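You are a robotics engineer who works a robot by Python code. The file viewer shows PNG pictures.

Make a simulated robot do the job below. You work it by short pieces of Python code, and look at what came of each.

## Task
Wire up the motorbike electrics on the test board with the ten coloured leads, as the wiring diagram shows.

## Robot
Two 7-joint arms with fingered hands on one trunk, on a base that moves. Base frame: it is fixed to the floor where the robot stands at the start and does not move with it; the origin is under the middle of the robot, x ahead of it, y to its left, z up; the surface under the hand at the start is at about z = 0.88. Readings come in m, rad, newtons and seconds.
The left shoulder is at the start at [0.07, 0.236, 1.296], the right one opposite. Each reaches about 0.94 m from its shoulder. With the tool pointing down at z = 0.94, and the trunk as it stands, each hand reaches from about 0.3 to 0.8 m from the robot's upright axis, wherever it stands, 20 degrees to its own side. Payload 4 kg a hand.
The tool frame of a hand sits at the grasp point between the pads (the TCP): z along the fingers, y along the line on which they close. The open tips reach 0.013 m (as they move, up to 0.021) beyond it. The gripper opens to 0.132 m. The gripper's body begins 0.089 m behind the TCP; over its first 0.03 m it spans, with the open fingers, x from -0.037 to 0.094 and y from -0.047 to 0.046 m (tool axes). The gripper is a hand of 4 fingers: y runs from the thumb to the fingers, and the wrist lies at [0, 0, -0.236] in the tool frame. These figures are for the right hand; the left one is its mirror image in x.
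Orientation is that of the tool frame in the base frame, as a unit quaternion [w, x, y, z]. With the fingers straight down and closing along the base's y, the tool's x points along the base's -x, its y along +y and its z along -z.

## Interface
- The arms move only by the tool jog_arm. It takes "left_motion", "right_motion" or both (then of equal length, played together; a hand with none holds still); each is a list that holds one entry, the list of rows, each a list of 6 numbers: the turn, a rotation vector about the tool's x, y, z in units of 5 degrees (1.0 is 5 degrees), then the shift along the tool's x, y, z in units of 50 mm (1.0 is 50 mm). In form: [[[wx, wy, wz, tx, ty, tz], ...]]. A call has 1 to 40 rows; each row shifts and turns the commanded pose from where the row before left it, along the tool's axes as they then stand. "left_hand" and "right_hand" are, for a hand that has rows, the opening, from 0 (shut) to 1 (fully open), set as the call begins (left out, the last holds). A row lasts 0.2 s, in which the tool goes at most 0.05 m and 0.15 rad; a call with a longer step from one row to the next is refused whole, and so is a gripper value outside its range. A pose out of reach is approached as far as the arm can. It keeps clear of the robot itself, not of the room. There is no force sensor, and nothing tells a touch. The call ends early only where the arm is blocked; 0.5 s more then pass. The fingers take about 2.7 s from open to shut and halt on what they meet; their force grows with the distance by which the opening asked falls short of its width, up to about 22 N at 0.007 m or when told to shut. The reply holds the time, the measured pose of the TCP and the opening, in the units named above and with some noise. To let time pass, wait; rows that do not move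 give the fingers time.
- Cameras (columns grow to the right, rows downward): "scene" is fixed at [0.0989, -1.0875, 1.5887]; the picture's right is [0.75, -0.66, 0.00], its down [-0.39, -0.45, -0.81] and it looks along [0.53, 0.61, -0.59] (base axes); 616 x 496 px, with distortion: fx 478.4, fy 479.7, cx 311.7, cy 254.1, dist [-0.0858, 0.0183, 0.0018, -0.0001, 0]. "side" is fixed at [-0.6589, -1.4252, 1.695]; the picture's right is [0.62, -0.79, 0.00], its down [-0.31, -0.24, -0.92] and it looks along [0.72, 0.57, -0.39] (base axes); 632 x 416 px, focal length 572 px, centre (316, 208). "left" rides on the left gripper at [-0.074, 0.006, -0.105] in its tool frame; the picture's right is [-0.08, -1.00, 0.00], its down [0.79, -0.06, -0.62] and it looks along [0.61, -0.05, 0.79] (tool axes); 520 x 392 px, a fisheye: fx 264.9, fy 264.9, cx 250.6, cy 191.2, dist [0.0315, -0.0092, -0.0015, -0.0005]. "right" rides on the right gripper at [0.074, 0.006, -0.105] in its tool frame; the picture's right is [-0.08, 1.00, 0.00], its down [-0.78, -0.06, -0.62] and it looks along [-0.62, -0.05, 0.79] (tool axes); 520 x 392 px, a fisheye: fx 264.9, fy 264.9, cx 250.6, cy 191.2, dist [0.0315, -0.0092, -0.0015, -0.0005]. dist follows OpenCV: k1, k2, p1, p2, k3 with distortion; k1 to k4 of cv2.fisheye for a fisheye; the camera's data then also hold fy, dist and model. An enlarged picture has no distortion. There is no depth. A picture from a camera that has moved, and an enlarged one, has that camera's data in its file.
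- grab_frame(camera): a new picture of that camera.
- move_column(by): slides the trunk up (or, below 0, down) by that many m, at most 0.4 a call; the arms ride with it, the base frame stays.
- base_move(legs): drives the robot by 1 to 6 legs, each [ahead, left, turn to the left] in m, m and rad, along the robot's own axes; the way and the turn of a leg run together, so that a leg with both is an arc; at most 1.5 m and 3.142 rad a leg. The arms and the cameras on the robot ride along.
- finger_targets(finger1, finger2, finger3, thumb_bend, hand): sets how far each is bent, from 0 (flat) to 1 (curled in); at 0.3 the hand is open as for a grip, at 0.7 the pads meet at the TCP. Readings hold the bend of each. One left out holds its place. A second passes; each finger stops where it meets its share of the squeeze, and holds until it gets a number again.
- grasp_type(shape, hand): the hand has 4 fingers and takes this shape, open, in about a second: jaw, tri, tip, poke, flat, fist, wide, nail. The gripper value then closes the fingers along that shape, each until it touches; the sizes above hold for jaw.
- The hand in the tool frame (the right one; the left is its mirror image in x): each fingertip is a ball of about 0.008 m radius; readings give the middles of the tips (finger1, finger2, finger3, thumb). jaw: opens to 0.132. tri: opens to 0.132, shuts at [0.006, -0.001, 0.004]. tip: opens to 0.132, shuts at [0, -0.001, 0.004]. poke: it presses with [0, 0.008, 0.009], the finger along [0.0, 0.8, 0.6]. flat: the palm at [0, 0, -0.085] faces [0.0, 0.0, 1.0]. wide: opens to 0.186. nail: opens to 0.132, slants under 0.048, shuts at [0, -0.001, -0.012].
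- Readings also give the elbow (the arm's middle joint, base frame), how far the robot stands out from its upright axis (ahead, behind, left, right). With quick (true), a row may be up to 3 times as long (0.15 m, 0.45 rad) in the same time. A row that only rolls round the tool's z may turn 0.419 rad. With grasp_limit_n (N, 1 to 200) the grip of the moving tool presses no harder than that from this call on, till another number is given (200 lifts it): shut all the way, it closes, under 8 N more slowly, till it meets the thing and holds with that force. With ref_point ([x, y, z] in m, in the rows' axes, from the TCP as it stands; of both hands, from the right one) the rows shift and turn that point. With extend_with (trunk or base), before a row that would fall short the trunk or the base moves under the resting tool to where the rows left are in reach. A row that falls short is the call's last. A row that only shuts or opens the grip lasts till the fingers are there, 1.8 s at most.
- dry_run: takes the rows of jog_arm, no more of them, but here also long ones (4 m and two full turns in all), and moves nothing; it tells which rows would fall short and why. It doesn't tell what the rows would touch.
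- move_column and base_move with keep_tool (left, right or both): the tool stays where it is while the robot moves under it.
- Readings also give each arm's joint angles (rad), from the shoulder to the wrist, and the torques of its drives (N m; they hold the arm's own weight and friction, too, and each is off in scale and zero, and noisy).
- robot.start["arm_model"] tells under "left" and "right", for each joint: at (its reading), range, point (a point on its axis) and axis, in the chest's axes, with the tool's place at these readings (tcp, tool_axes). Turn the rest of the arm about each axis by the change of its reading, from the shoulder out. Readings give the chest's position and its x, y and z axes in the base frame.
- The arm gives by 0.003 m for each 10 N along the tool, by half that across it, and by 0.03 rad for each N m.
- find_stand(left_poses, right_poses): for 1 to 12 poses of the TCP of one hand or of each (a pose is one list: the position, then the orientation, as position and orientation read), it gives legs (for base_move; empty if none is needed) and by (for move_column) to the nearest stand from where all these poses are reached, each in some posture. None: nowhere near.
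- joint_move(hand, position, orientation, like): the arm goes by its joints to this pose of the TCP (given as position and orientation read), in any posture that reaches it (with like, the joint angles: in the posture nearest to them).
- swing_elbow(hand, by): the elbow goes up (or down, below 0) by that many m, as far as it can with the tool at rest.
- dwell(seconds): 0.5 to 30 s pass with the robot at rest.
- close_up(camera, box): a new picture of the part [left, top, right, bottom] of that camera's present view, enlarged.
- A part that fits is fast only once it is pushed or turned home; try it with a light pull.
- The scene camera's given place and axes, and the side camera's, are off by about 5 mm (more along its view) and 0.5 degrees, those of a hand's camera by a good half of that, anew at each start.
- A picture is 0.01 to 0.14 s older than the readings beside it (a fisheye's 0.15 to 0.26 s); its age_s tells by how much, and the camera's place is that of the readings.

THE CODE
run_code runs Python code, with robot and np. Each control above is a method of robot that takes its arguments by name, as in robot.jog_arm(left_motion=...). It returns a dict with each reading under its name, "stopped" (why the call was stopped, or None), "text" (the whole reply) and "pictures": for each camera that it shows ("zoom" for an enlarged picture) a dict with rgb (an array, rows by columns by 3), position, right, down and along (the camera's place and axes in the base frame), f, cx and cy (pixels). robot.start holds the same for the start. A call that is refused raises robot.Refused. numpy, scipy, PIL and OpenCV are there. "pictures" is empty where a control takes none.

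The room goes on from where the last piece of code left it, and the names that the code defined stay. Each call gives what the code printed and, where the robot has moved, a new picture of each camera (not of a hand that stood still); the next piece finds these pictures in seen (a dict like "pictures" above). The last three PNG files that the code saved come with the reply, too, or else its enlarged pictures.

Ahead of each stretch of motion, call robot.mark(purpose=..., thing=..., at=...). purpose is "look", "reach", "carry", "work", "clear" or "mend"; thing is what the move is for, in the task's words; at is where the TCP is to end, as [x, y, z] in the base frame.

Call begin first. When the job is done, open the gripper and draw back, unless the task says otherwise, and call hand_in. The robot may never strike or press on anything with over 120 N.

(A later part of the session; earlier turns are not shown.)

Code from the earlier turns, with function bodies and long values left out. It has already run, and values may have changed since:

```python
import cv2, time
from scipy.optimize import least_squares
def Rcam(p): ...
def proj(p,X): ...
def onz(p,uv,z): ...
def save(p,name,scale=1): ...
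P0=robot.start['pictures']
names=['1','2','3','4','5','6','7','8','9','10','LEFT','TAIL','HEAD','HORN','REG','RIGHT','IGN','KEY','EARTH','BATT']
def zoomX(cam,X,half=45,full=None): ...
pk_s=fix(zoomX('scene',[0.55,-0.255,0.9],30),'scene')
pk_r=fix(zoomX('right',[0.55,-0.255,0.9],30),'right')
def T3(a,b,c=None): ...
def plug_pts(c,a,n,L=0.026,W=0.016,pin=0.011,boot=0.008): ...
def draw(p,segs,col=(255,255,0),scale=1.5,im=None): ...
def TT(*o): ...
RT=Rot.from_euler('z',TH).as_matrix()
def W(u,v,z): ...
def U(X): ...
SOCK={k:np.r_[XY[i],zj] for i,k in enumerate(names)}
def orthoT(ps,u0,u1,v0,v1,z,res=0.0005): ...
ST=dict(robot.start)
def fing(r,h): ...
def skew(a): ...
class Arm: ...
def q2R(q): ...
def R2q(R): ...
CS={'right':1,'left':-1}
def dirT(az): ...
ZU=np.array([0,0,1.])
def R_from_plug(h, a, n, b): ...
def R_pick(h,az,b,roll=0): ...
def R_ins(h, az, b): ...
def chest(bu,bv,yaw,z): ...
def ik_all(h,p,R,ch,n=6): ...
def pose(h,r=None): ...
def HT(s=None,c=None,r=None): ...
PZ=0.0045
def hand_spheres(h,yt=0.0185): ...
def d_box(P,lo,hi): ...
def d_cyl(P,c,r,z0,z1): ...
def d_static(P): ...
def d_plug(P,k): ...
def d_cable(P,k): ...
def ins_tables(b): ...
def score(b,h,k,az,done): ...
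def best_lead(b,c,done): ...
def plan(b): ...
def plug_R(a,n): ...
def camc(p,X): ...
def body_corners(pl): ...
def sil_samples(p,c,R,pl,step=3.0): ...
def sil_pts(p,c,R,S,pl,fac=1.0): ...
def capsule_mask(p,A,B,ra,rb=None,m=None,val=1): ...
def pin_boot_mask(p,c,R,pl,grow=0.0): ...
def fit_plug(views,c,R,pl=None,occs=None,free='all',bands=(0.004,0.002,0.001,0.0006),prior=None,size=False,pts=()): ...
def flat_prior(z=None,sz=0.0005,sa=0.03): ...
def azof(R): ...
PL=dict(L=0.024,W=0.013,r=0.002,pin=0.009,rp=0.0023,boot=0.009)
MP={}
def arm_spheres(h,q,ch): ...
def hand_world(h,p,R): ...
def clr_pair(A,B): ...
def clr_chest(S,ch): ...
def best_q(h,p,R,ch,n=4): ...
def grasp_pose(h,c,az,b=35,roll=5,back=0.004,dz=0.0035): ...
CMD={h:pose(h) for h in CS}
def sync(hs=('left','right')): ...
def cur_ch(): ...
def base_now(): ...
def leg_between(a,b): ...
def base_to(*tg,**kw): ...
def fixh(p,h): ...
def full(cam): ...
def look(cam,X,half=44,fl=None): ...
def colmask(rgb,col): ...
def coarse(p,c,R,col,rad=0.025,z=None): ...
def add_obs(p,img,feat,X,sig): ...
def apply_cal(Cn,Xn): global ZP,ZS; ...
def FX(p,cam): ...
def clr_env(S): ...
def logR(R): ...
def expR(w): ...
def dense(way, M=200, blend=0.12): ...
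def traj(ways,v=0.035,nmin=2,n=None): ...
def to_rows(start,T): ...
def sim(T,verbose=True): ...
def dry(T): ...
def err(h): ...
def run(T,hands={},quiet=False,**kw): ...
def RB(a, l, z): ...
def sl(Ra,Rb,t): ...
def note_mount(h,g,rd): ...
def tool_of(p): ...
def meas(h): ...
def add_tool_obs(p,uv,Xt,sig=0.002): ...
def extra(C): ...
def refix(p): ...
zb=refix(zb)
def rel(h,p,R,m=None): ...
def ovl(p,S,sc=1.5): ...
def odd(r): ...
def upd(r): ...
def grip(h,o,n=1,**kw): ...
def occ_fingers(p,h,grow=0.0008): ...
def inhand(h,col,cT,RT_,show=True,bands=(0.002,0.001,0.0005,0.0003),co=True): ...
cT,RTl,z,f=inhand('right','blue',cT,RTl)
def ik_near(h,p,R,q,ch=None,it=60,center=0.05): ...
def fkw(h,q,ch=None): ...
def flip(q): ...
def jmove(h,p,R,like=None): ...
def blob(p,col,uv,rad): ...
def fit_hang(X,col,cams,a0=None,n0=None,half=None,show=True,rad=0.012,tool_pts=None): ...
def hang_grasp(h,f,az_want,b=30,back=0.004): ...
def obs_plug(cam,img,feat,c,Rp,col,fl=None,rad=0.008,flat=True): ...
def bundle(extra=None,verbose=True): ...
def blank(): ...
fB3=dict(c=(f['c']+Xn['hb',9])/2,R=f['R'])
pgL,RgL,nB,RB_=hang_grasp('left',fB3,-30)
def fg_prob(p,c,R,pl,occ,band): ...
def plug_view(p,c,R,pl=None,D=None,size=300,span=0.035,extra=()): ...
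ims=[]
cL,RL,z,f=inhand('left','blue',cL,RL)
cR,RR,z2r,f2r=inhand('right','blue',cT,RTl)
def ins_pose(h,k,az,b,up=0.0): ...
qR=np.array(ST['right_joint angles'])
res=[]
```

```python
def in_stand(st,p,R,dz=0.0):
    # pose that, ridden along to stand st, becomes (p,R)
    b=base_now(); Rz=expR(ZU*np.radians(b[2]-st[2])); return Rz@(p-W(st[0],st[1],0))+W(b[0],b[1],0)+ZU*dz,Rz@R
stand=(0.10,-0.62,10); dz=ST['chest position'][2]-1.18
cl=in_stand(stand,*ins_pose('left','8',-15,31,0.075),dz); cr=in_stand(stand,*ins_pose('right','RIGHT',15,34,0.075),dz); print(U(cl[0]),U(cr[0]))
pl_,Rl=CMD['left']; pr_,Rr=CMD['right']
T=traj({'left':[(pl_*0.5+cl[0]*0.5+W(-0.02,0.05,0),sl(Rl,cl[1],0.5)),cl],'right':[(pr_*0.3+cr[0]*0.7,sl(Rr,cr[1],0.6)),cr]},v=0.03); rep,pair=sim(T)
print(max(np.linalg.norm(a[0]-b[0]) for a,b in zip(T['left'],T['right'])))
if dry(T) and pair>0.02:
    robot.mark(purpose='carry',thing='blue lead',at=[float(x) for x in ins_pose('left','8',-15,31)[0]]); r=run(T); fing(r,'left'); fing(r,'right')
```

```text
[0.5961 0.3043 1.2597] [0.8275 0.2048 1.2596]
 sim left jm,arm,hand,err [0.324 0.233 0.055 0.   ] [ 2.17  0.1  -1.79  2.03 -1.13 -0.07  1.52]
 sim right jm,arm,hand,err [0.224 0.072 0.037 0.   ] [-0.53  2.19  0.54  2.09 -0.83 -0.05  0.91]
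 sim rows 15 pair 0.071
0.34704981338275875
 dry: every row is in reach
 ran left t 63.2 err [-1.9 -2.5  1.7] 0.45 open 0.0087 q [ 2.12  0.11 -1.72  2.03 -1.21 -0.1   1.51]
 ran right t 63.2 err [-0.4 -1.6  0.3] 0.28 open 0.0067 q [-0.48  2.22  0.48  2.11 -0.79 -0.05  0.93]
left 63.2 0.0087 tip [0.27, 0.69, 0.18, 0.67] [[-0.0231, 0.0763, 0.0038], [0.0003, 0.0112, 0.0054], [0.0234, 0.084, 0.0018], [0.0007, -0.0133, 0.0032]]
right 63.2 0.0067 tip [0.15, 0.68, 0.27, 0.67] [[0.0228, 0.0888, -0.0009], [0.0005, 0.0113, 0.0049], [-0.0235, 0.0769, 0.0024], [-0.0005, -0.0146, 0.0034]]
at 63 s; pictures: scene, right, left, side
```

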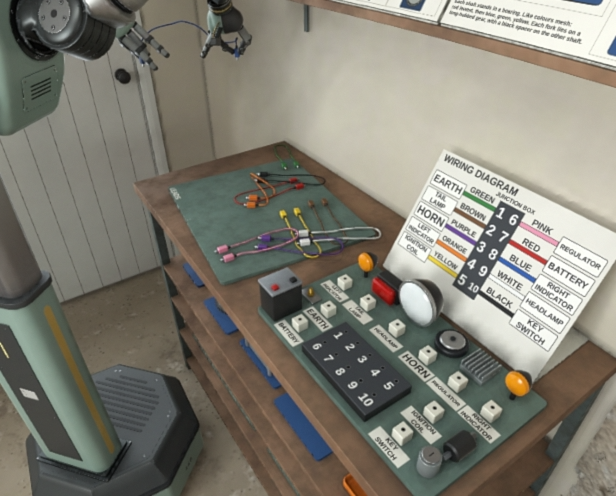

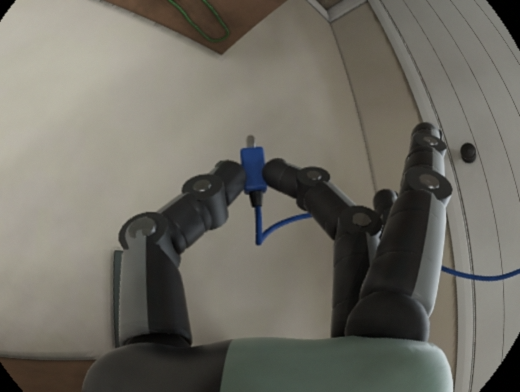

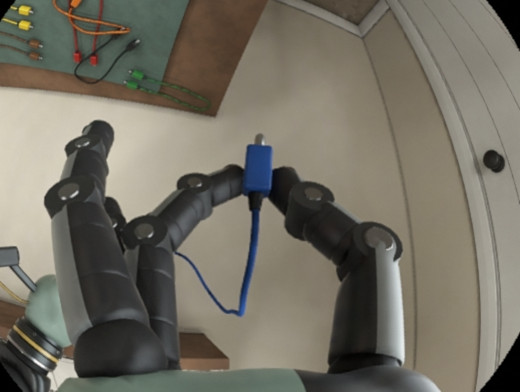

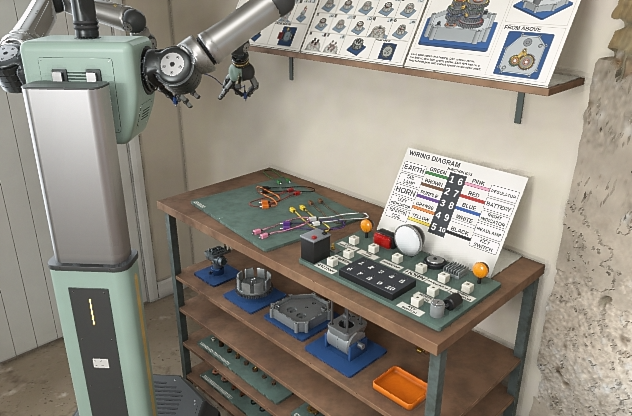

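```python
r=base_to((0.08,-0.27,24),stand)
r=upd(robot.move_column(by=float(1.18-ST['chest position'][2]))); sync(); print(r['time_s'],U(ST['left_position']),U(ST['right_position'])); fing(r,'left'); fing(r,'right')
```

```text
base [ 0.109 -0.637 10.873] None t 68.2
71.9 [ 0.5991 -0.6393  1.0153] [ 0.7493 -0.8432  1.0139]
left 71.9 0.0087 tip [0.27, 0.69, 0.18, 0.67] [[-0.0231, 0.0763, 0.0038], [0.0003, 0.0112, 0.0054], [0.0234, 0.084, 0.0018], [0.0007, -0.0133, 0.0032]]
right 71.9 0.0067 tip [0.15, 0.68, 0.27, 0.67] [[0.0228, 0.0888, -0.0009], [0.0005, 0.0113, 0.0049], [-0.0235, 0.0769, 0.0024], [-0.0005, -0.0146, 0.0034]]
at 72 s; pictures: scene, right, left, side
```

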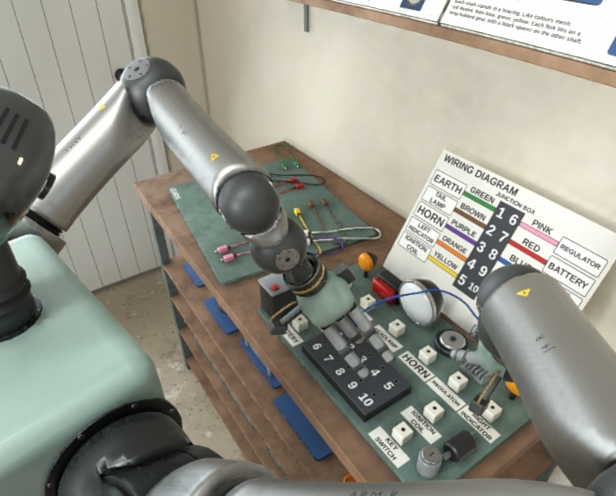

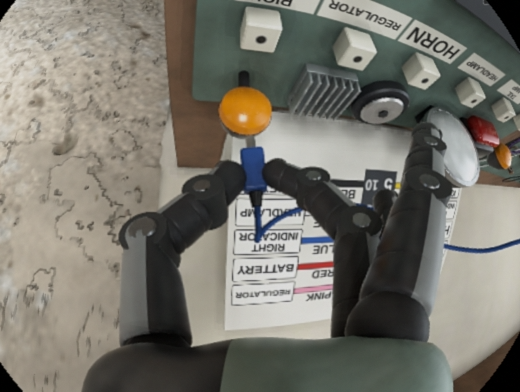

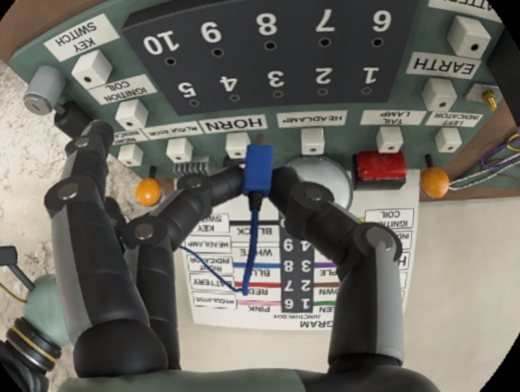

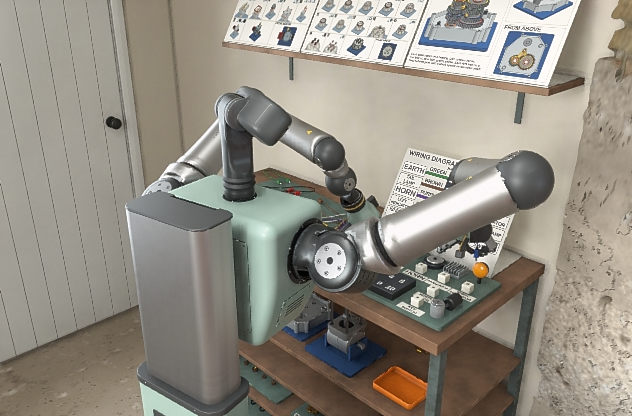

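```python
def patch(p,X,half=0.009,res=0.0001):
    g=np.arange(-half,half+res/2,res); A,B=np.meshgrid(-g,-g,indexing='ij'); P=np.c_[A.ravel(),B.ravel(),np.zeros(A.size)]@RT.T+X
    uv=proj(p,P).reshape(A.shape+(2,)).astype(np.float32); return cv2.remap(p['rgb'],uv[...,0],uv[...,1],cv2.INTER_CUBIC),A,B
fl=full('left'); tl=[]
for k in ('8','3','9','KEY','HEAD'):
    z=look('left',SOCK[k],40,fl); im,A,B=patch(z,SOCK[k]); tl.append(im)
fr=full('right')
for k in ('RIGHT','REG','HORN','HEAD','TAIL'):
    z=look('right',SOCK[k],40,fr); im,A,B=patch(z,SOCK[k]); tl.append(im)
save(np.vstack([np.hstack(tl[:5]),np.hstack(tl[5:])]),'a1.png')
```

```text
at 72 s; pictures: a1.png
```

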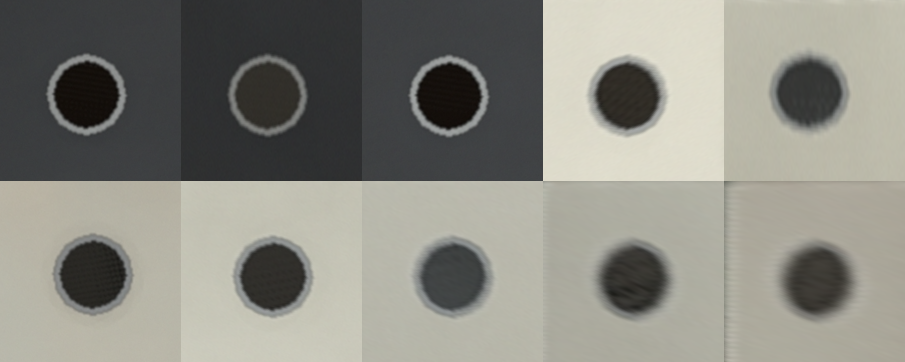

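```python
def find_hole(p,X,srch=0.004):
    im,A,B=patch(p,X,half=0.0055+srch,res=0.00015); g=cv2.GaussianBlur(cv2.cvtColor(im,cv2.COLOR_RGB2GRAY).astype(np.float32),(0,0),1.0); g=np.log(g+15)
    gy,gx=np.gradient(g); mag=np.hypot(gx,gy); s=np.minimum(1,0.05/(mag+1e-9)); gx*=s; gy*=s
    n=32; yy,xx=np.mgrid[-n:n+1,-n:n+1]*0.00015; rr=np.hypot(xx,yy)+1e-9; w=np.exp(-0.5*((rr-0.00322)/0.00017)**2); w/=w.sum()
    sc=(cv2.filter2D(gx.astype(np.float32),-1,(w*xx/rr).astype(np.float32))+cv2.filter2D(gy.astype(np.float32),-1,(w*yy/rr).astype(np.float32)))/0.05
    sc[:n+2]=-1; sc[-n-2:]=-1; sc[:,:n+2]=-1; sc[:,-n-2:]=-1; y,x=np.unravel_index(np.argmax(sc),sc.shape)
    q=lambda a,b,c: 0.5*(a-c)/min(a-2*b+c,-1e-9); dy=np.clip(q(*sc[y-1:y+2,x]),-1,1); dx=np.clip(q(*sc[y,x-1:x+2]),-1,1)
    return X+W(A[y,x]-dy*0.00015,B[y,x]-dx*0.00015,0),float(sc[y,x])
FILLED={}
def locate(h,fl=None,skip=(),verbose=True,maxd=0.32):
    fl=fl or full(h); ob=[]; zs=[]
    for k in sorted(names,key=lambda k:np.linalg.norm(SOCK[k]-fl['position'])):
        if k in FILLED or k in skip: continue
        X=SOCK[k]; d=X-fl['position']; u=proj(fl,X)
        if np.linalg.norm(d)>maxd or camc(fl,X)[2]<0.03 or not(12<u[0]<508 and 12<u[1]<380) or -d[2]/np.linalg.norm(d)<0.24: continue
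        z=next((z for z in zs if np.abs(proj(z,X)-260).max()<200),None)
        if z is None: z=look(h,X,55,fl); zs.append(z)
        Xo,s=find_hole(z,X)
        if s>0.5: dd=camc(fl,Xo); ob.append((k,dd/np.linalg.norm(dd),s))
    R0=Rcam(fl); o0=fl['position']
    def res(x,raw=False):
        R=R0@expR(x[:3]*1e-3); o=o0+x[3:]*1e-3; e=[]
        for k,d,s in ob: v=(SOCK[k]-o)@R; e.append((v/np.linalg.norm(v)-d)/0.0005)
        e=np.array(e).reshape(-1,3)
        if raw: return np.linalg.norm(e,axis=1)
        e=e/np.sqrt(np.sqrt(1+(e*e).sum(1,keepdims=True)/2)); return np.r_[e.ravel(),x[:3]/3,x[3:]/1.5]
    s=least_squares(res,np.zeros(6)); R=R0@expR(s.x[:3]*1e-3); o=o0+s.x[3:]*1e-3; sd=np.sqrt(np.diag(np.linalg.inv(s.jac.T@s.jac)))
    if verbose: print(' locate',h,{k:float(round(e,1)) for (k,_,_),e in zip(ob,res(s.x,True))},'shift',np.round(U(s.x[3:]),1),'sd',np.round(sd[3:],1))
    dR=R@R0.T
    corr=lambda p: dict(p,position=o,right=R[:,0],down=R[:,1],along=R[:,2])
    pm,Rm=tool_of(fl); return dict(p=o+dR@(pm-o0),R=dR@Rm,corr=corr,fl=fl,ob=ob)
def a_of(h,b,side=0): b=np.radians(b); s=np.radians(side); return np.array([CS[h]*np.sin(b)*np.cos(s),np.sin(s),np.cos(b)*np.cos(s)])
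def RT_of(h,b,side=0): return plug_R(a_of(h,b,side),[CS[h]*np.cos(np.radians(b)),0,-np.sin(np.radians(b))])
def face_fit(z,c,R,col,occ=None,bands=(0.002,0.001,0.0005),xs=(-0.009,0.0095)):
    # near face only: two long edges and the front edge; R's tilt is kept, its turn in the picture is fitted
    occ=np.zeros(z['rgb'].shape[:2],np.uint8) if occ is None else occ; hw=PL['W']/2-PL['r']; hl=PL['L']/2-PL['r']
    pts=[(x,s*hw,hw,0,s,0) for s in (-1,1) for x in np.linspace(*xs,30)]+[(hl,y,hw,1,0,0) for y in np.linspace(-0.004,0.004,14)]; pts=np.array(pts)
    for bm in bands:
        pxm=z['f']/camc(z,c)[2]; band=max(3,bm*pxm); Pf,_=fg_prob(z,c,R,PL,occ,max(3,0.8*band))
        X=pts[:,:3]@R.T+c; T_=np.cross(pts[:,3:],[0,0,1])@R.T; t=proj(z,X+T_*1e-3)-proj(z,X); t/=np.linalg.norm(t,axis=1,keepdims=True); nr=np.c_[t[:,1],-t[:,0]]
        nr*=np.sign((nr*(proj(z,X+pts[:,3:]@R.T*1e-3)-proj(z,X))).sum(1))[:,None]; S=np.c_[pts[:,:3],nr]; uv=sil_pts(z,c,R,S,PL)
        ds=np.arange(-band-5,band+5.01,0.5); pp=(uv[:,None]+nr[:,None]*ds[None,:,None]).astype(np.float32)
        prof=np.clip((cv2.remap(Pf,pp[...,0],pp[...,1],cv2.INTER_LINEAR,borderMode=cv2.BORDER_REPLICATE)-0.25)*2,0,1)
        k=np.r_[np.ones(8),0,-np.ones(8)]/8; sc=np.array([np.correlate(x,k,'same') for x in prof]); sc[:,:10]=-1; sc[:,-10:]=-1
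        j=np.argmax(sc-0.1*(ds/band)**2,axis=1); q=sc[np.arange(len(j)),j]; tg=uv+nr*ds[j][:,None]
        ii=np.int32(np.round(uv)).clip(0,519); ok=(q>0.35)&(occ[ii[:,1],ii[:,0]]==0); v=c-z['position']; v/=np.linalg.norm(v)
        un=lambda x:(c+x[:3]*1e-3,expR(R[:,2]*x[3]*0.02)@R)
        def res(x,raw=False):
            e=((sil_pts(z,*un(x),S,PL)-tg)*nr).sum(1)[ok]
            if raw: return e
            e=e/max(0.6,0.15*band); return np.r_[np.sign(e)*np.sqrt(np.log1p(e*e)),x[:3]/6,x[3]/4]
        s=least_squares(res,np.zeros(4)); e=res(s.x,True); c,R=un(s.x)
    return dict(c=c,R=R,med=round(float(np.median(np.abs(e))),2),n=[int(ok[:30].sum()),int(ok[30:60].sum()),int(ok[60:].sum())])
def boot_end(z,c,R):
    # image place where the dark boot gives way to the lead, as a distance along the plug's axis (model: point 1.75 mm toward the camera)
    xs=np.arange(-0.026,-0.016,0.00005); P=np.array([c+R@[x,y,0.00175] for x in xs for y in (-0.0005,0,0.0005)]); uv=proj(z,P).reshape(len(xs),3,2).astype(np.float32)
    g=np.log(cv2.remap(z['rgb'].astype(np.float32),uv[...,0],uv[...,1],cv2.INTER_LINEAR).mean(1)+8); d=np.linalg.norm(g[8:]-g[:-8],axis=1); d=np.convolve(d,np.ones(5)/5,'same'); j=np.argmax(d); return xs[j+4],float(d[j])
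HELD={}
def held(h,col,b=None,fl=None,auto_b=False):
    fl=fl or full(h); pm,Rm=tool_of(fl); H=HELD[h]; b=H['b'] if b is None else b; c=pm+Rm@H['c']; z=look(h,c,52,fl); R=Rm@RT_of(h,b,H.get('side',0))
    occ=occ_fingers(z,h,0.0003) if H.get('occ',True) else None
    f=face_fit(z,c,R,col,occ); be,q=boot_end(z,f['c'],f['R']); RT_=Rm.T@f['R']; cT=(f['c']-pm)@Rm; side=np.degrees(np.arcsin(RT_[1,0]))
    H.update(c=cT,b=b,side=side,R=RT_); pin=(np.array([0,-0.001,PZ])-cT)@RT_*1000
    print(' held',h,'c',np.round(cT*1000,1),'b',b,'side',round(side,1),'pinch',np.round(pin,1),f['med'],f['n'],'boot',round(be*1000,2),round(q,2)); return z,f
zb=refix(zb); f5=fit_plug([zb],*MP['blue'][0],bands=(0.002,0.001,0.0005,0.0003),prior=flat_prior(sa=0.002)); f6=face_fit(zb,f5['c'],f5['R'],'blue'); print(U(f5['c']),U(f6['c']),f6,boot_end(zb,f6['c'],f6['R']))
HELD['left']=dict(c=cL,b=30,occ=False); HELD['right']=dict(c=cT,b=35)
ims=[]
for h in ('left','right'):
    L=locate(h); z,f=held(h,'blue',fl=L['fl']); ims.append(plug_view(z,f['c'],f['R'],size=416,span=0.026))
save(np.hstack(ims),'a1.png')
```

```text
[0.7049 0.1129 0.9012] [0.7042 0.1135 0.8979] {'c': array([0.7128, 0.0264, 0.8979]), 'R': array([[-0.7238, -0.69  ,  0.0003],
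       [ 0.69  , -0.7238,  0.0004],
       [-0.0001,  0.0005,  1.    ]]), 'med': 0.2, 'n': [30, 30, 14]} (np.float64(-0.019999999999999827), 1.0619208335876467)
 locate left {'8': 0.8, '7': 0.5, '9': 0.1, '6': 0.0, '10': 0.5, '3': 0.1, '2': 0.2, '4': 0.4, '1': 0.2, 'BATT': 0.5, '5': 0.3, 'KEY': 0.4, 'EARTH': 0.3, 'IGN': 0.5, 'HEAD': 0.2, 'HORN': 0.6, 'TAIL': 0.6} shift [ 0.7 -0.   0.1] sd [0.1 0.2 0.1]
 held left c [-3.1 -1.2  9.2] b 30 side -1.5 pinch [-5.7  0.  -0.4] 0.38 [29, 30, 14] boot -21.15 1.12
 locate right {'RIGHT': 0.3, 'REG': 0.6, 'HORN': 0.2} shift [ 0.6  0.4 -0.4] sd [0.5 0.4 0.5]
 held right c [-2.6 -1.3 13.4] b 35 side -2.3 pinch [-5.8 -0.1  7.3] 0.21 [13, 14, 14] boot -20.95 0.87
at 72 s; pictures: a1.png
```

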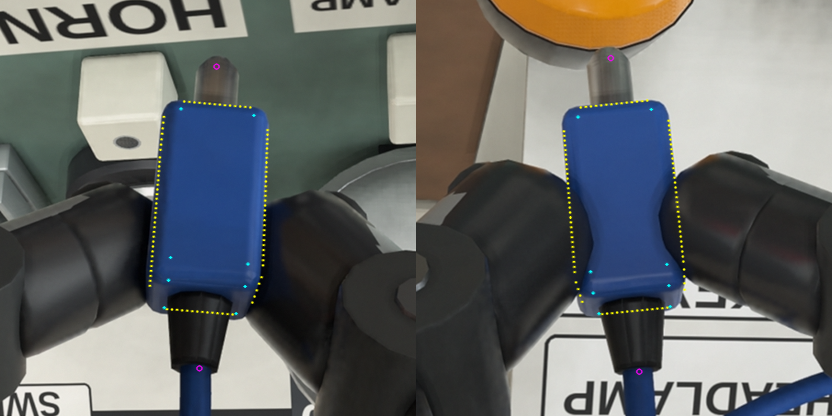

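```python
PW={}
for h in CS:
    pm,Rm=meas(h); PW[h]=(pm+Rm@HELD[h]['c'],Rm@HELD[h]['R'])
print(proj(full('left'),PW['right'][0]),proj(full('right'),PW['left'][0]))
ims=[]
for h in ('left','right'):
    c,R=PW[h]; z=look(h,c+R[:,0]*0.008,24); ims.append(plug_view(z,c,R,size=1000,span=0.024)[0:500,250:750] if False else cv2.resize(draw(z,[(c+R@[x,y,0.0045],c+R@[x+0.002,y,0.0045]) for x in (0.005,) for y in (-0.0065,0.0065)],scale=1.0),(500,500)))
save(np.hstack(ims),'a1.png')
ims=[]
for cam,h in (('scene','left'),('scene','right'),('side','left'),('side','right')):
    z=look(cam,PW[h][0],25); ims.append(plug_view(z,*PW[h],size=260,span=0.04))
save(np.hstack(ims),'a2.png')
```

```text
[121.0866 231.1618] [613.644  107.7991]
at 72 s; pictures: a1.png, a2.png
```

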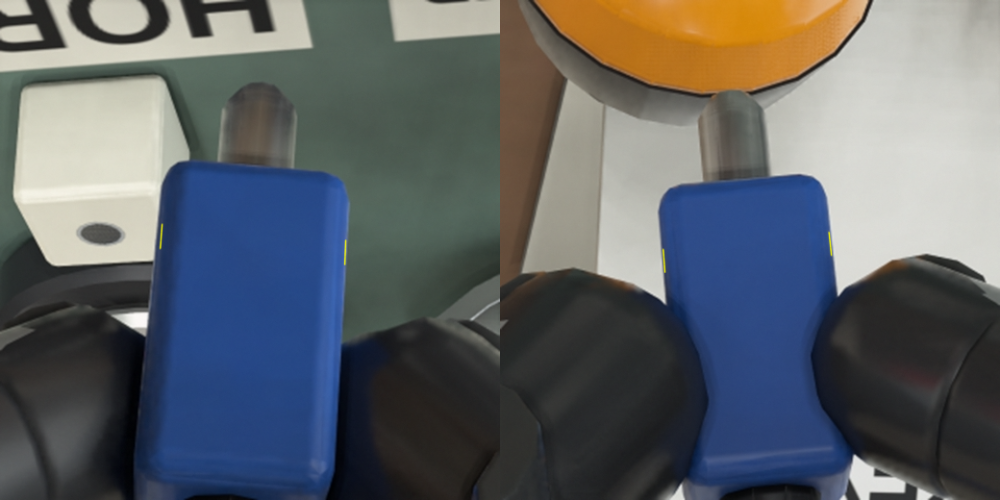

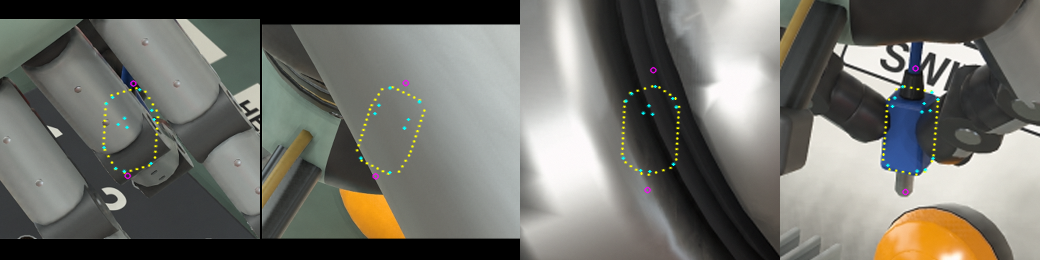

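```python
def tipT(h): H=HELD[h]; return H['c']+H['R'][:,0]*0.021
def align(h,k,up,L,az=None):
    # tool pose with the pin upright and its tip 'up' above the hole; L: measured pose against the board
    H=HELD[h]; a=L['R']@H['R'][:,0]; w=np.cross(a,-ZU); R=expR(w/max(np.linalg.norm(w),1e-9)*np.arcsin(min(1,np.linalg.norm(w))))@L['R']
    if az is not None: zz=U(R[:,2]); R=expR(ZU*(np.radians(az)-np.arctan2(zz[1],zz[0])))@R
    p=SOCK[k]+ZU*up-R@tipT(h); return rel(h,p,R,(L['p'],L['R']))
def status(h,k,col,refit=True,name='a1.png',**kw):
    L=locate(h,skip=(k,) if kw.pop('skip',False) else ())
    if refit: z,f=held(h,col,fl=L['fl'],**kw)
    H=HELD[h]; tip=L['p']+L['R']@tipT(h); a=L['R']@H['R'][:,0]; d=U(tip-SOCK[k])*1000; hz=L['R'][:,2]*[1,1,0]; hz/=np.linalg.norm(hz)
    print(' tip-hole uvz',np.round(d,1),'fwd',round((tip-SOCK[k])@hz*1000,1),'lat',round((tip-SOCK[k])@np.cross(ZU,hz)*1000,1),'tilt',round(np.degrees(np.arccos(-a[2])),1),'tq',ST[h+'_joint torques'],'bend',ST[h+'_bend'])
    z=L['corr'](look(h,L['fl']['position']+(L['p']+L['R']@(H['c']+H['R'][:,0]*0.008)-L['corr'](L['fl'])['position']),52,L['fl']))
    im=plug_view(z,L['p']+L['R']@H['c'],L['R']@H['R'],size=440,span=0.03,extra=[(SOCK[k],(0,255,0))]); save(im,name); L['im']=im; return L
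L=locate('left'); tg=align('left','8',0.005,L)
T=traj({'left':[(tg[0]+ZU*0.015,tg[1]),tg]},v=0.015); sim(T)
if dry(T): r=run(T); L=status('left','8','blue')
```

```text
locate left {'8': 0.8, '7': 0.5, '9': 0.1, '6': 0.0, '10': 0.5, '3': 0.1, '2': 0.2, '4': 0.4, '1': 0.2, 'BATT': 0.5, '5': 0.3, 'KEY': 0.5, 'EARTH': 0.3, 'IGN': 0.5, 'HEAD': 0.2, 'HORN': 0.6, 'TAIL': 0.6} shift [ 0.7 -0.   0.1] sd [0.1 0.2 0.1]
 sim left jm,arm,hand,err [0.322 0.195 0.023 0.   ] [ 2.04  0.11 -1.85  2.06 -1.1  -0.22  1.52]
 sim rows 7 pair 0.092
 dry: every row is in reach
 ran left t 73.8 err [ 0.9 -1.2 -0.6] 0.15 open 0.0087 q [ 2.    0.12 -1.8   2.06 -1.16 -0.24  1.52]
 locate left {'7': 0.4, '8': 1.2, '6': 0.4, '9': 0.1, '10': 0.3, '2': 0.4, 'BATT': 0.6, '1': 0.4, '5': 0.6, 'KEY': 5.4, 'EARTH': 0.4, 'IGN': 0.9, 'HORN': 0.2, 'TAIL': 0.4} shift [-0.1 -0.4  0. ] sd [0.1 0.1 0.1]
 held left c [-5.9 -0.5  4.3] b 30 side -2.2 pinch [-2.8 -0.6 -5.2] 0.36 [30, 30, 14] boot -19.9 0.9
 tip-hole uvz [-4.6  0.5  8.9] fwd -4.6 lat -0.8 tilt 0.6 tq [18.31, 2.18, 10.07, -0.9, 0.51, -0.84, 0.03] bend [0.27, 0.69, 0.18, 0.67]
at 74 s; pictures: scene, left, side, a1.png
```

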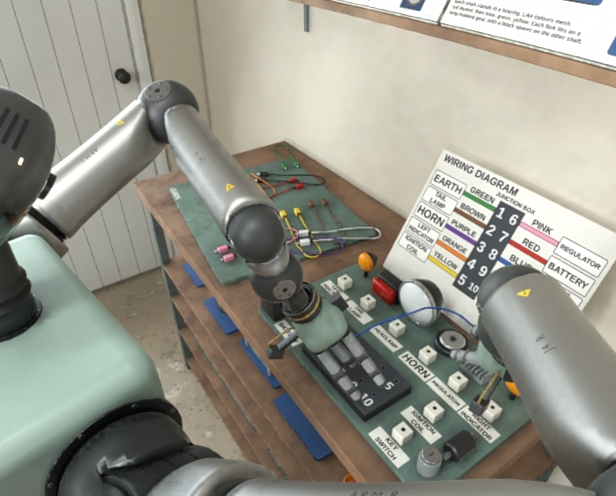

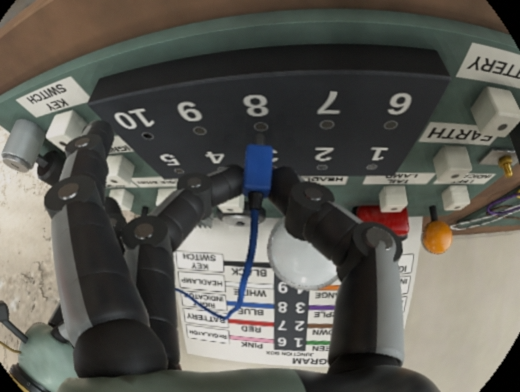

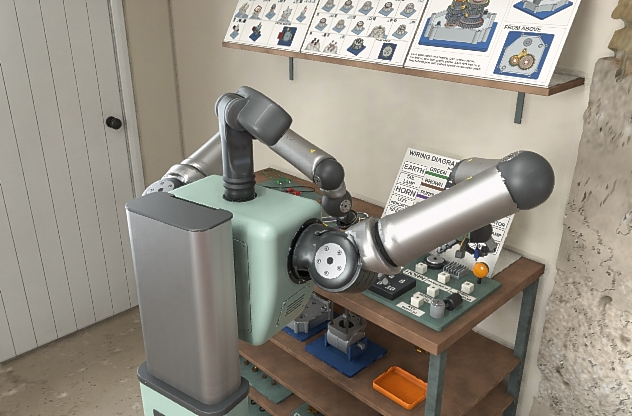

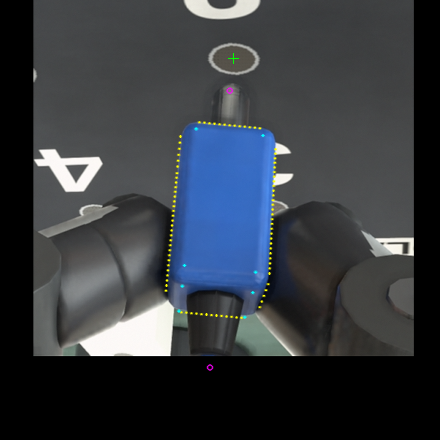

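```python
def unwrap(z,c,R,zc=0.0045,xr=(-0.026,0.026),yr=0.010,res=0.00005):
    xs=np.arange(xr[1],xr[0],-res); ys=np.arange(-yr,yr+res/2,res); A,B=np.meshgrid(xs,ys,indexing='ij')
    uv=proj(z,np.c_[A.ravel(),B.ravel(),np.full(A.size,zc)]@R.T+c).reshape(A.shape+(2,)).astype(np.float32)
    return cv2.remap(z['rgb'],uv[...,0],uv[...,1],cv2.INTER_CUBIC),xs,ys
def gridded(z,c,R):
    im,xs,ys=unwrap(z,c,R); im=np.ascontiguousarray(np.clip((im/255.)**0.7*255,0,255).astype(np.uint8))
    for y in (-0.0065,0.0065):
        j=int(round((y-ys[0])/0.00005))
        for i in range(260,780,40): im[i:i+12,j]=(255,255,0)
    for x in (-0.021,-0.012,0.012,0.021):
        i=int(round((xs[0]-x)/0.00005)); im[i,0:40]=(255,255,0); im[i,-40:]=(255,255,0)
    return im
pm,Rm=meas('left'); c=pm+Rm@HELD['left']['c']; R=Rm@HELD['left']['R']; zl=look('left',c,45)
ctab=onz(zb,proj(zb,f6['c']),ZP)
pr,Rr=meas('right'); cr_=pr+Rr@HELD['right']['c']; zr=look('right',cr_,45)
save(np.hstack([gridded(zl,c,R),gridded(zb,ctab,f6['R']),gridded(zr,cr_,Rr@HELD['right']['R'])]),'a1.png')
```

```text
at 74 s; pictures: a1.png
```

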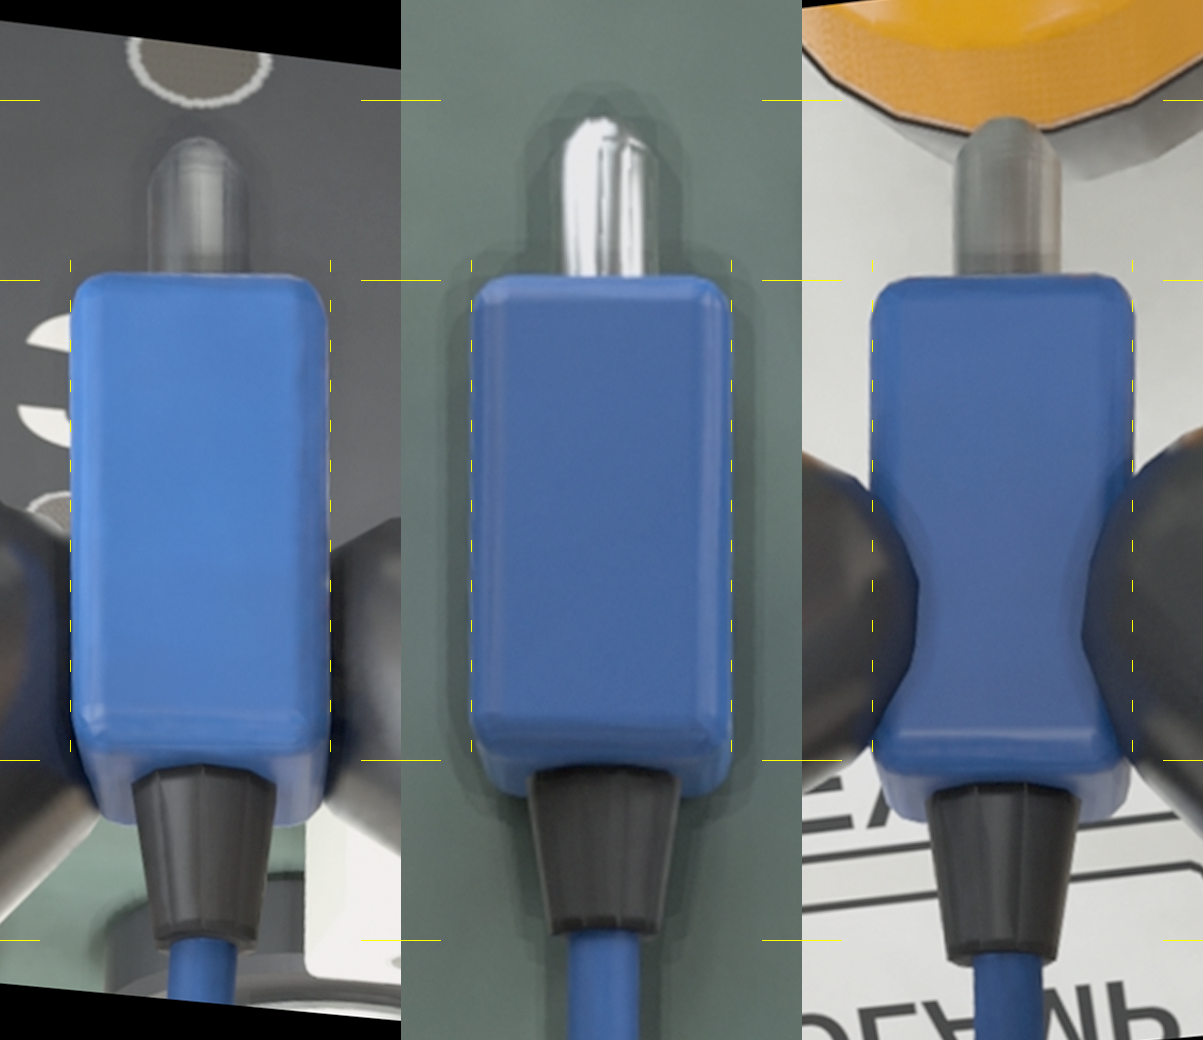

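```python
def edge_refine(z,c,R,occ=None,win=0.00035,xs=(-0.009,0.0095)):
    hw=PL['W']/2-PL['r']; hl=PL['L']/2-PL['r']; img=z['rgb'].astype(np.float32)
    pts=np.array([(x,s*hw,hw,0,s,0) for s in (-1,1) for x in np.linspace(*xs,40)]+[(hl,y,hw,1,0,0) for y in np.linspace(-0.004,0.004,16)])
    for it in range(2):
        pxm=z['f']/camc(z,c)[2]; band=win*pxm*(1 if it==0 else 0.6)
        X=pts[:,:3]@R.T+c; T_=np.cross(pts[:,3:],[0,0,1])@R.T; t=proj(z,X+T_*1e-3)-proj(z,X); t/=np.linalg.norm(t,axis=1,keepdims=True); nr=np.c_[t[:,1],-t[:,0]]
        nr*=np.sign((nr*(proj(z,X+pts[:,3:]@R.T*1e-3)-proj(z,X))).sum(1))[:,None]; S=np.c_[pts[:,:3],nr]; uv=sil_pts(z,c,R,S,PL)
        ds=np.arange(-band-1,band+1.01,0.25); prof=0
        for o in (-2,-1,0,1,2):
            pp=(uv[:,None]+t[:,None]*o+nr[:,None]*ds[None,:,None]).astype(np.float32); prof=prof+cv2.remap(img,pp[...,0],pp[...,1],cv2.INTER_CUBIC)/5
        g=np.linalg.norm(prof[:,8:]-prof[:,:-8],axis=2); d2=ds[4:-4]; j=np.argmax(g,axis=1); gm=g.max(1); w=np.clip(g-0.7*gm[:,None],0,None)*(np.abs(d2[None]-d2[j][:,None])<1.6)
        off=(w*d2).sum(1)/(w.sum(1)+1e-9); ok=(gm>10)&(j>0)&(j<len(d2)-1)
        if occ is not None: ii=np.int32(np.round(uv)).clip(0,519); ok&=occ[ii[:,1],ii[:,0]]==0
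        tg=uv+nr*off[:,None]; wt=np.sqrt(np.minimum(gm,45)/45)[ok]; un=lambda x:(c+x[:3]*1e-3,expR(R[:,2]*x[3]*0.02)@R)
        def res(x,raw=False):
            e=((sil_pts(z,*un(x),S,PL)-tg)*nr).sum(1)[ok]
            if raw: return e
            e=e/0.5; return np.r_[wt*np.sign(e)*np.sqrt(np.log1p(e*e)),x[:3]/4,x[3]/2]
        s=least_squares(res,np.zeros(4)); e=res(s.x,True); c,R=un(s.x)
    return dict(c=c,R=R,med=round(float(np.median(np.abs(e))),2),n=[int(ok[:40].sum()),int(ok[40:80].sum()),int(ok[80:].sum())])
ft=edge_refine(zb,f6['c'],f6['R']); print('table',U(ft['c']),ZP,ft['med'],ft['n'],boot_end(zb,ft['c'],ft['R']))
BOOT0=boot_end(zb,ft['c'],ft['R'])[0]
def held(h,col,b=None,fl=None,auto_b=True,coarse_=False):
    fl=fl or full(h); pm,Rm=tool_of(fl); H=HELD[h]; b=H['b'] if b is None else b; c=pm+Rm@H['c']; R=Rm@RT_of(h,b,H.get('side',0)); z=look(h,c-R[:,0]*0.003,50,fl)
    occ=occ_fingers(z,h,0.0003) if H.get('occ',True) else None
    if coarse_: c,_=coarse(z,c,R,col,0.006)
    f=face_fit(z,c,R,col,occ); f=edge_refine(z,f['c'],f['R'],occ); be,q=boot_end(z,f['c'],f['R']); bb=b
    if q>0.25:
        for it in range(2):
            th=np.arcsin(np.clip((f['c']-z['position'])@f['R'][:,0]/np.linalg.norm(f['c']-z['position']),-1,1)); slope=(0.032*np.sin(th)+0.003*np.cos(th))/np.cos(th)
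            db=np.clip(-(be-BOOT0)/slope,-0.15,0.15); bb+=np.degrees(db)
            piv=f['c']+f['R']@[0.008,0,0.0045]; dR=expR(-f['R'][:,1]*db); f2=edge_refine(z,piv+dR@(f['c']-piv),dR@f['R'],occ); be,q=boot_end(z,f2['c'],f2['R'])
            if auto_b: f=f2
            else: break
    RT_=Rm.T@f['R']; cT=(f['c']-pm)@Rm; side=np.degrees(np.arcsin(RT_[1,0])); b=round(float(np.degrees(np.arctan2(RT_[0,0]*CS[h],RT_[2,0]))),1)
    H.update(c=cT,b=b,side=side,R=RT_); pin=(np.array([0,-0.001,PZ])-cT)@RT_*1000
    print(' held',h,'b',b,'(boot says',round(bb,1),') side',round(side,1),'pinch',np.round(pin,1),'tip',np.round(tipT(h)*1000,1),f['med'],f['n'],'boot',round(be*1000,2),round(q,2)); return z,f
ims=[]
for h in ('left','right'):
    z,f=held(h,'blue',auto_b=False); z,f=held(h,'blue'); ims.append(gridded(z,f['c'],f['R']))
save(cv2.resize(np.hstack(ims),None,fx=0.6,fy=0.6,interpolation=cv2.INTER_AREA),'a1.png')
```

```text
table [0.7044 0.1134 0.8988] 0.8969052457876759 0.12 [40, 40, 16] (np.float64(-0.019899999999999824), 1.049541711807251)
 held left b 30.0 (boot says 30.8 ) side -2.5 pinch [-3.2 -0.6 -4.4] tip [-16.   -1.5  23.3] 0.14 [39, 40, 16] boot -20.0 0.93
 held left b 31.2 (boot says 31.2 ) side -2.4 pinch [-3.3 -0.6 -4.4] tip [-16.3  -1.4  23. ] 0.12 [39, 40, 16] boot -19.95 0.91
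 held right b 35.0 (boot says 36.7 ) side -2.4 pinch [-4.6 -0.   4.7] tip [10.8 -2.1 28.2] 0.09 [17, 15, 16] boot -20.2 1.02
 held right b 37.9 (boot says 37.9 ) side -2.4 pinch [-4.5 -0.   5.3] tip [11.5 -2.1 27.8] 0.08 [16, 16, 16] boot -20.1 0.87
at 74 s; pictures: a1.png
```

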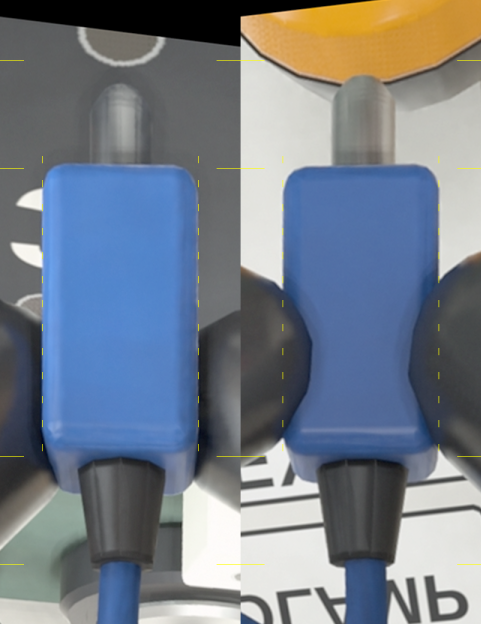

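```python
r=upd(robot.finger_targets(finger1=0.0,finger3=0.0,hand='left')); fing(r,'left')
L=status('left','8','blue')
```

```text
left 74.8 0.1007 fingers [0.03, 0.69, 0.13, 0.67] [[-0.0225, 0.0992, -0.0092], [0.0003, 0.0112, 0.0054], [0.0234, 0.0893, -0.0018], [-0.0004, -0.0131, 0.0036]]
 locate left {'7': 0.4, '8': 1.2, '6': 0.4, '9': 0.2, '10': 0.1, '2': 0.8, 'BATT': 0.8, '1': 0.1, '5': 0.3, 'EARTH': 0.4, 'IGN': 0.7, 'HORN': 0.5, 'TAIL': 0.4} shift [ 0.3 -0.6 -1.3] sd [0.1 0.1 0.1]
 held left b 30.7 (boot says 30.7 ) side -2.6 pinch [-3.2 -0.8 -4.4] tip [-16.2  -1.3  23.1] 0.11 [40, 40, 16] boot -19.9 1.04
 tip-hole uvz [-3.8  0.1  7.6] fwd -3.6 lat -1.0 tilt 1.1 tq [18.06, 2.43, 9.71, -0.6, 0.44, -0.8, -0.08] bend [0.03, 0.69, 0.13, 0.67]
at 75 s; pictures: scene, left, side, a1.png
```

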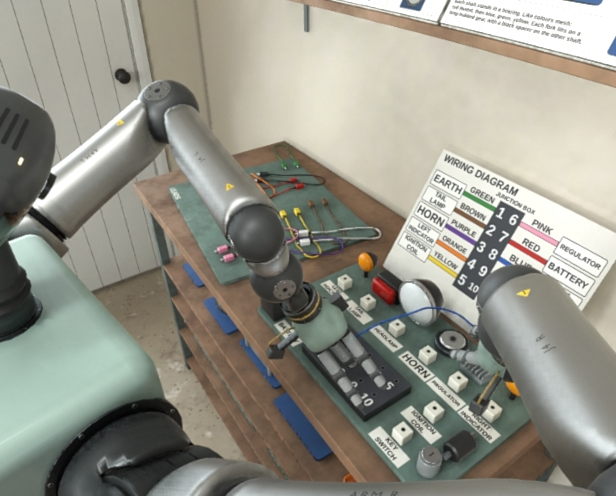

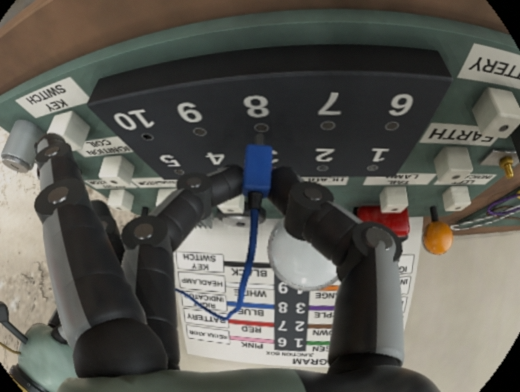

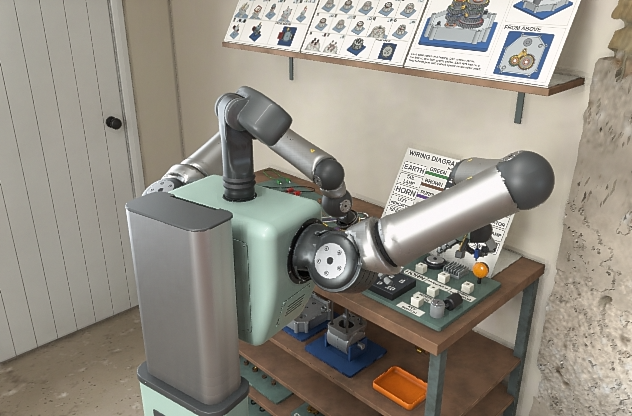

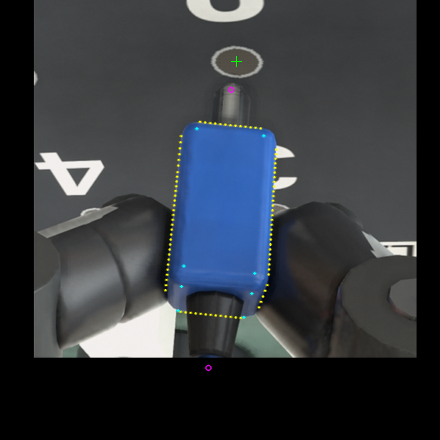

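```python
tg=align('left','8',0.0015,L); r=run(traj({'left':[tg]},n=3)); L=status('left','8','blue',skip=True)
```

```text
ran left t 75.7 err [ 0.8 -0.8  0. ] 0.43 open 0.1031 q [ 1.98  0.13 -1.82  2.06 -1.14 -0.26  1.51]
 locate left {'7': 0.6, '6': 0.1, '9': 0.3, '10': 0.4, '2': 0.6, 'BATT': 1.0, '1': 0.4, '5': 0.4, 'EARTH': 0.2} shift [ 0.5 -1.3  1.6] sd [0.1 0.2 0.2]
 held left b 31.9 (boot says 31.9 ) side -2.6 pinch [-3.3 -0.8 -4.3] tip [-16.5  -1.3  22.8] 0.09 [40, 40, 16] boot -19.95 0.6
 tip-hole uvz [-1.9  0.8  2.7] fwd -2.1 lat 0.1 tilt 1.6 tq [17.87, 1.86, 9.47, -1.25, 0.64, -0.8, -0.03] bend [0.01, 0.69, 0.13, 0.67]
at 76 s; pictures: scene, left, side, a1.png
```

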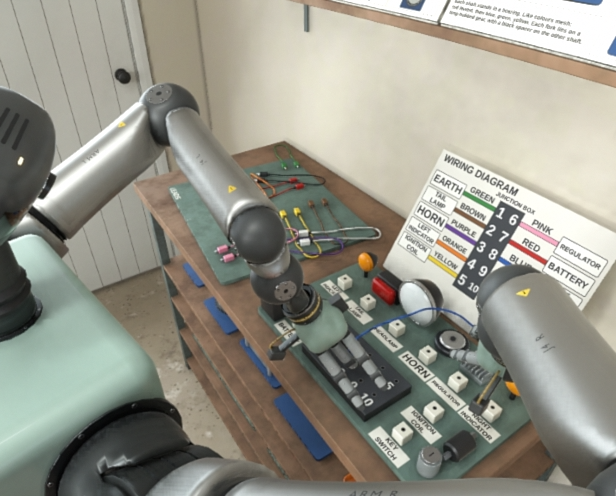

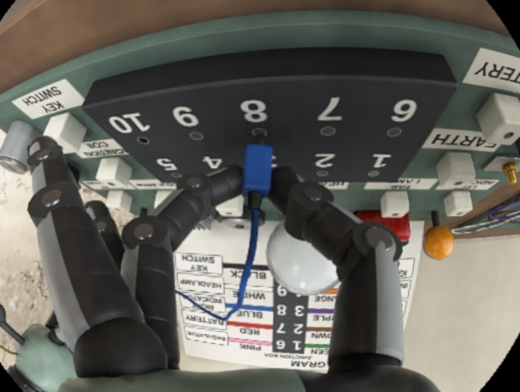

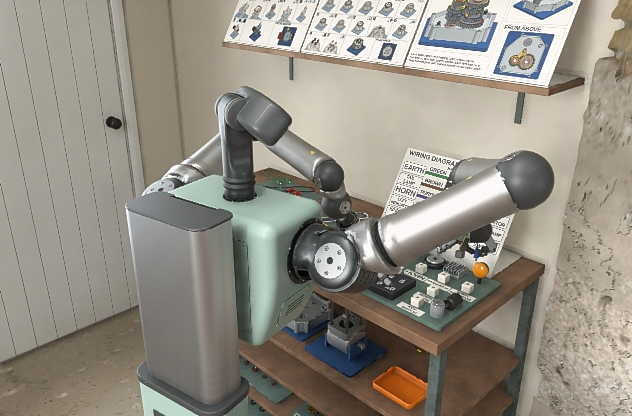

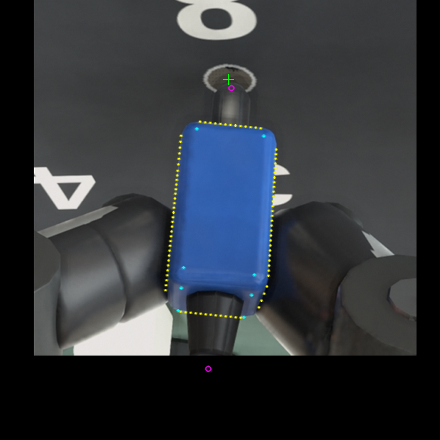

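```python
L=status('left','8','blue',skip=True); print(L['fl']['age_s'])
```

```text
locate left {'7': 0.6, '6': 0.1, '9': 0.3, '10': 0.4, '2': 0.6, 'BATT': 1.0, '1': 0.4, '5': 0.4, 'EARTH': 0.2} shift [ 0.5 -1.3  1.6] sd [0.1 0.2 0.2]
 held left b 32.4 (boot says 32.4 ) side -2.6 pinch [-3.3 -0.8 -4.3] tip [-16.7  -1.3  22.7] 0.09 [40, 40, 16] boot -19.9 0.61
 tip-hole uvz [-2.1  0.8  2.8] fwd -2.2 lat 0.1 tilt 2.0 tq [17.87, 1.86, 9.47, -1.25, 0.64, -0.8, -0.03] bend [0.01, 0.69, 0.13, 0.67]
0.226
at 76 s; pictures: a1.png
```

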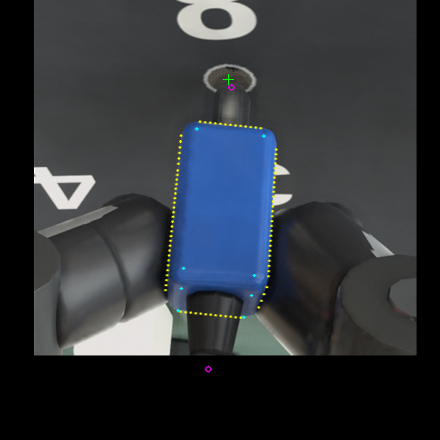

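```python
r=upd(robot.dwell(seconds=0.5)); HELD['left']['b']=31.0
L=status('left','8','blue',skip=True)
```

```text
locate left {'7': 0.5, '6': 0.1, '9': 0.2, '10': 0.2, '2': 0.4, 'BATT': 0.7, '1': 0.3, '5': 0.7, 'EARTH': 0.1, 'IGN': 0.1, 'HORN': 0.3, 'TAIL': 0.5} shift [ 1.3 -1.2 -0.2] sd [0.1 0.1 0.1]
 held left b 30.8 (boot says 30.8 ) side -2.7 pinch [-3.2 -0.8 -4.4] tip [-16.2  -1.3  23.1] 0.12 [40, 40, 16] boot -19.9 1.09
 tip-hole uvz [-0.9  0.6  0.9] fwd -1.0 lat 0.3 tilt 0.6 tq [18.55, 2.7, 9.62, -1.4, 0.49, -0.81, -0.05] bend [0.01, 0.69, 0.13, 0.67]
at 76 s; pictures: scene, side, a1.png
```

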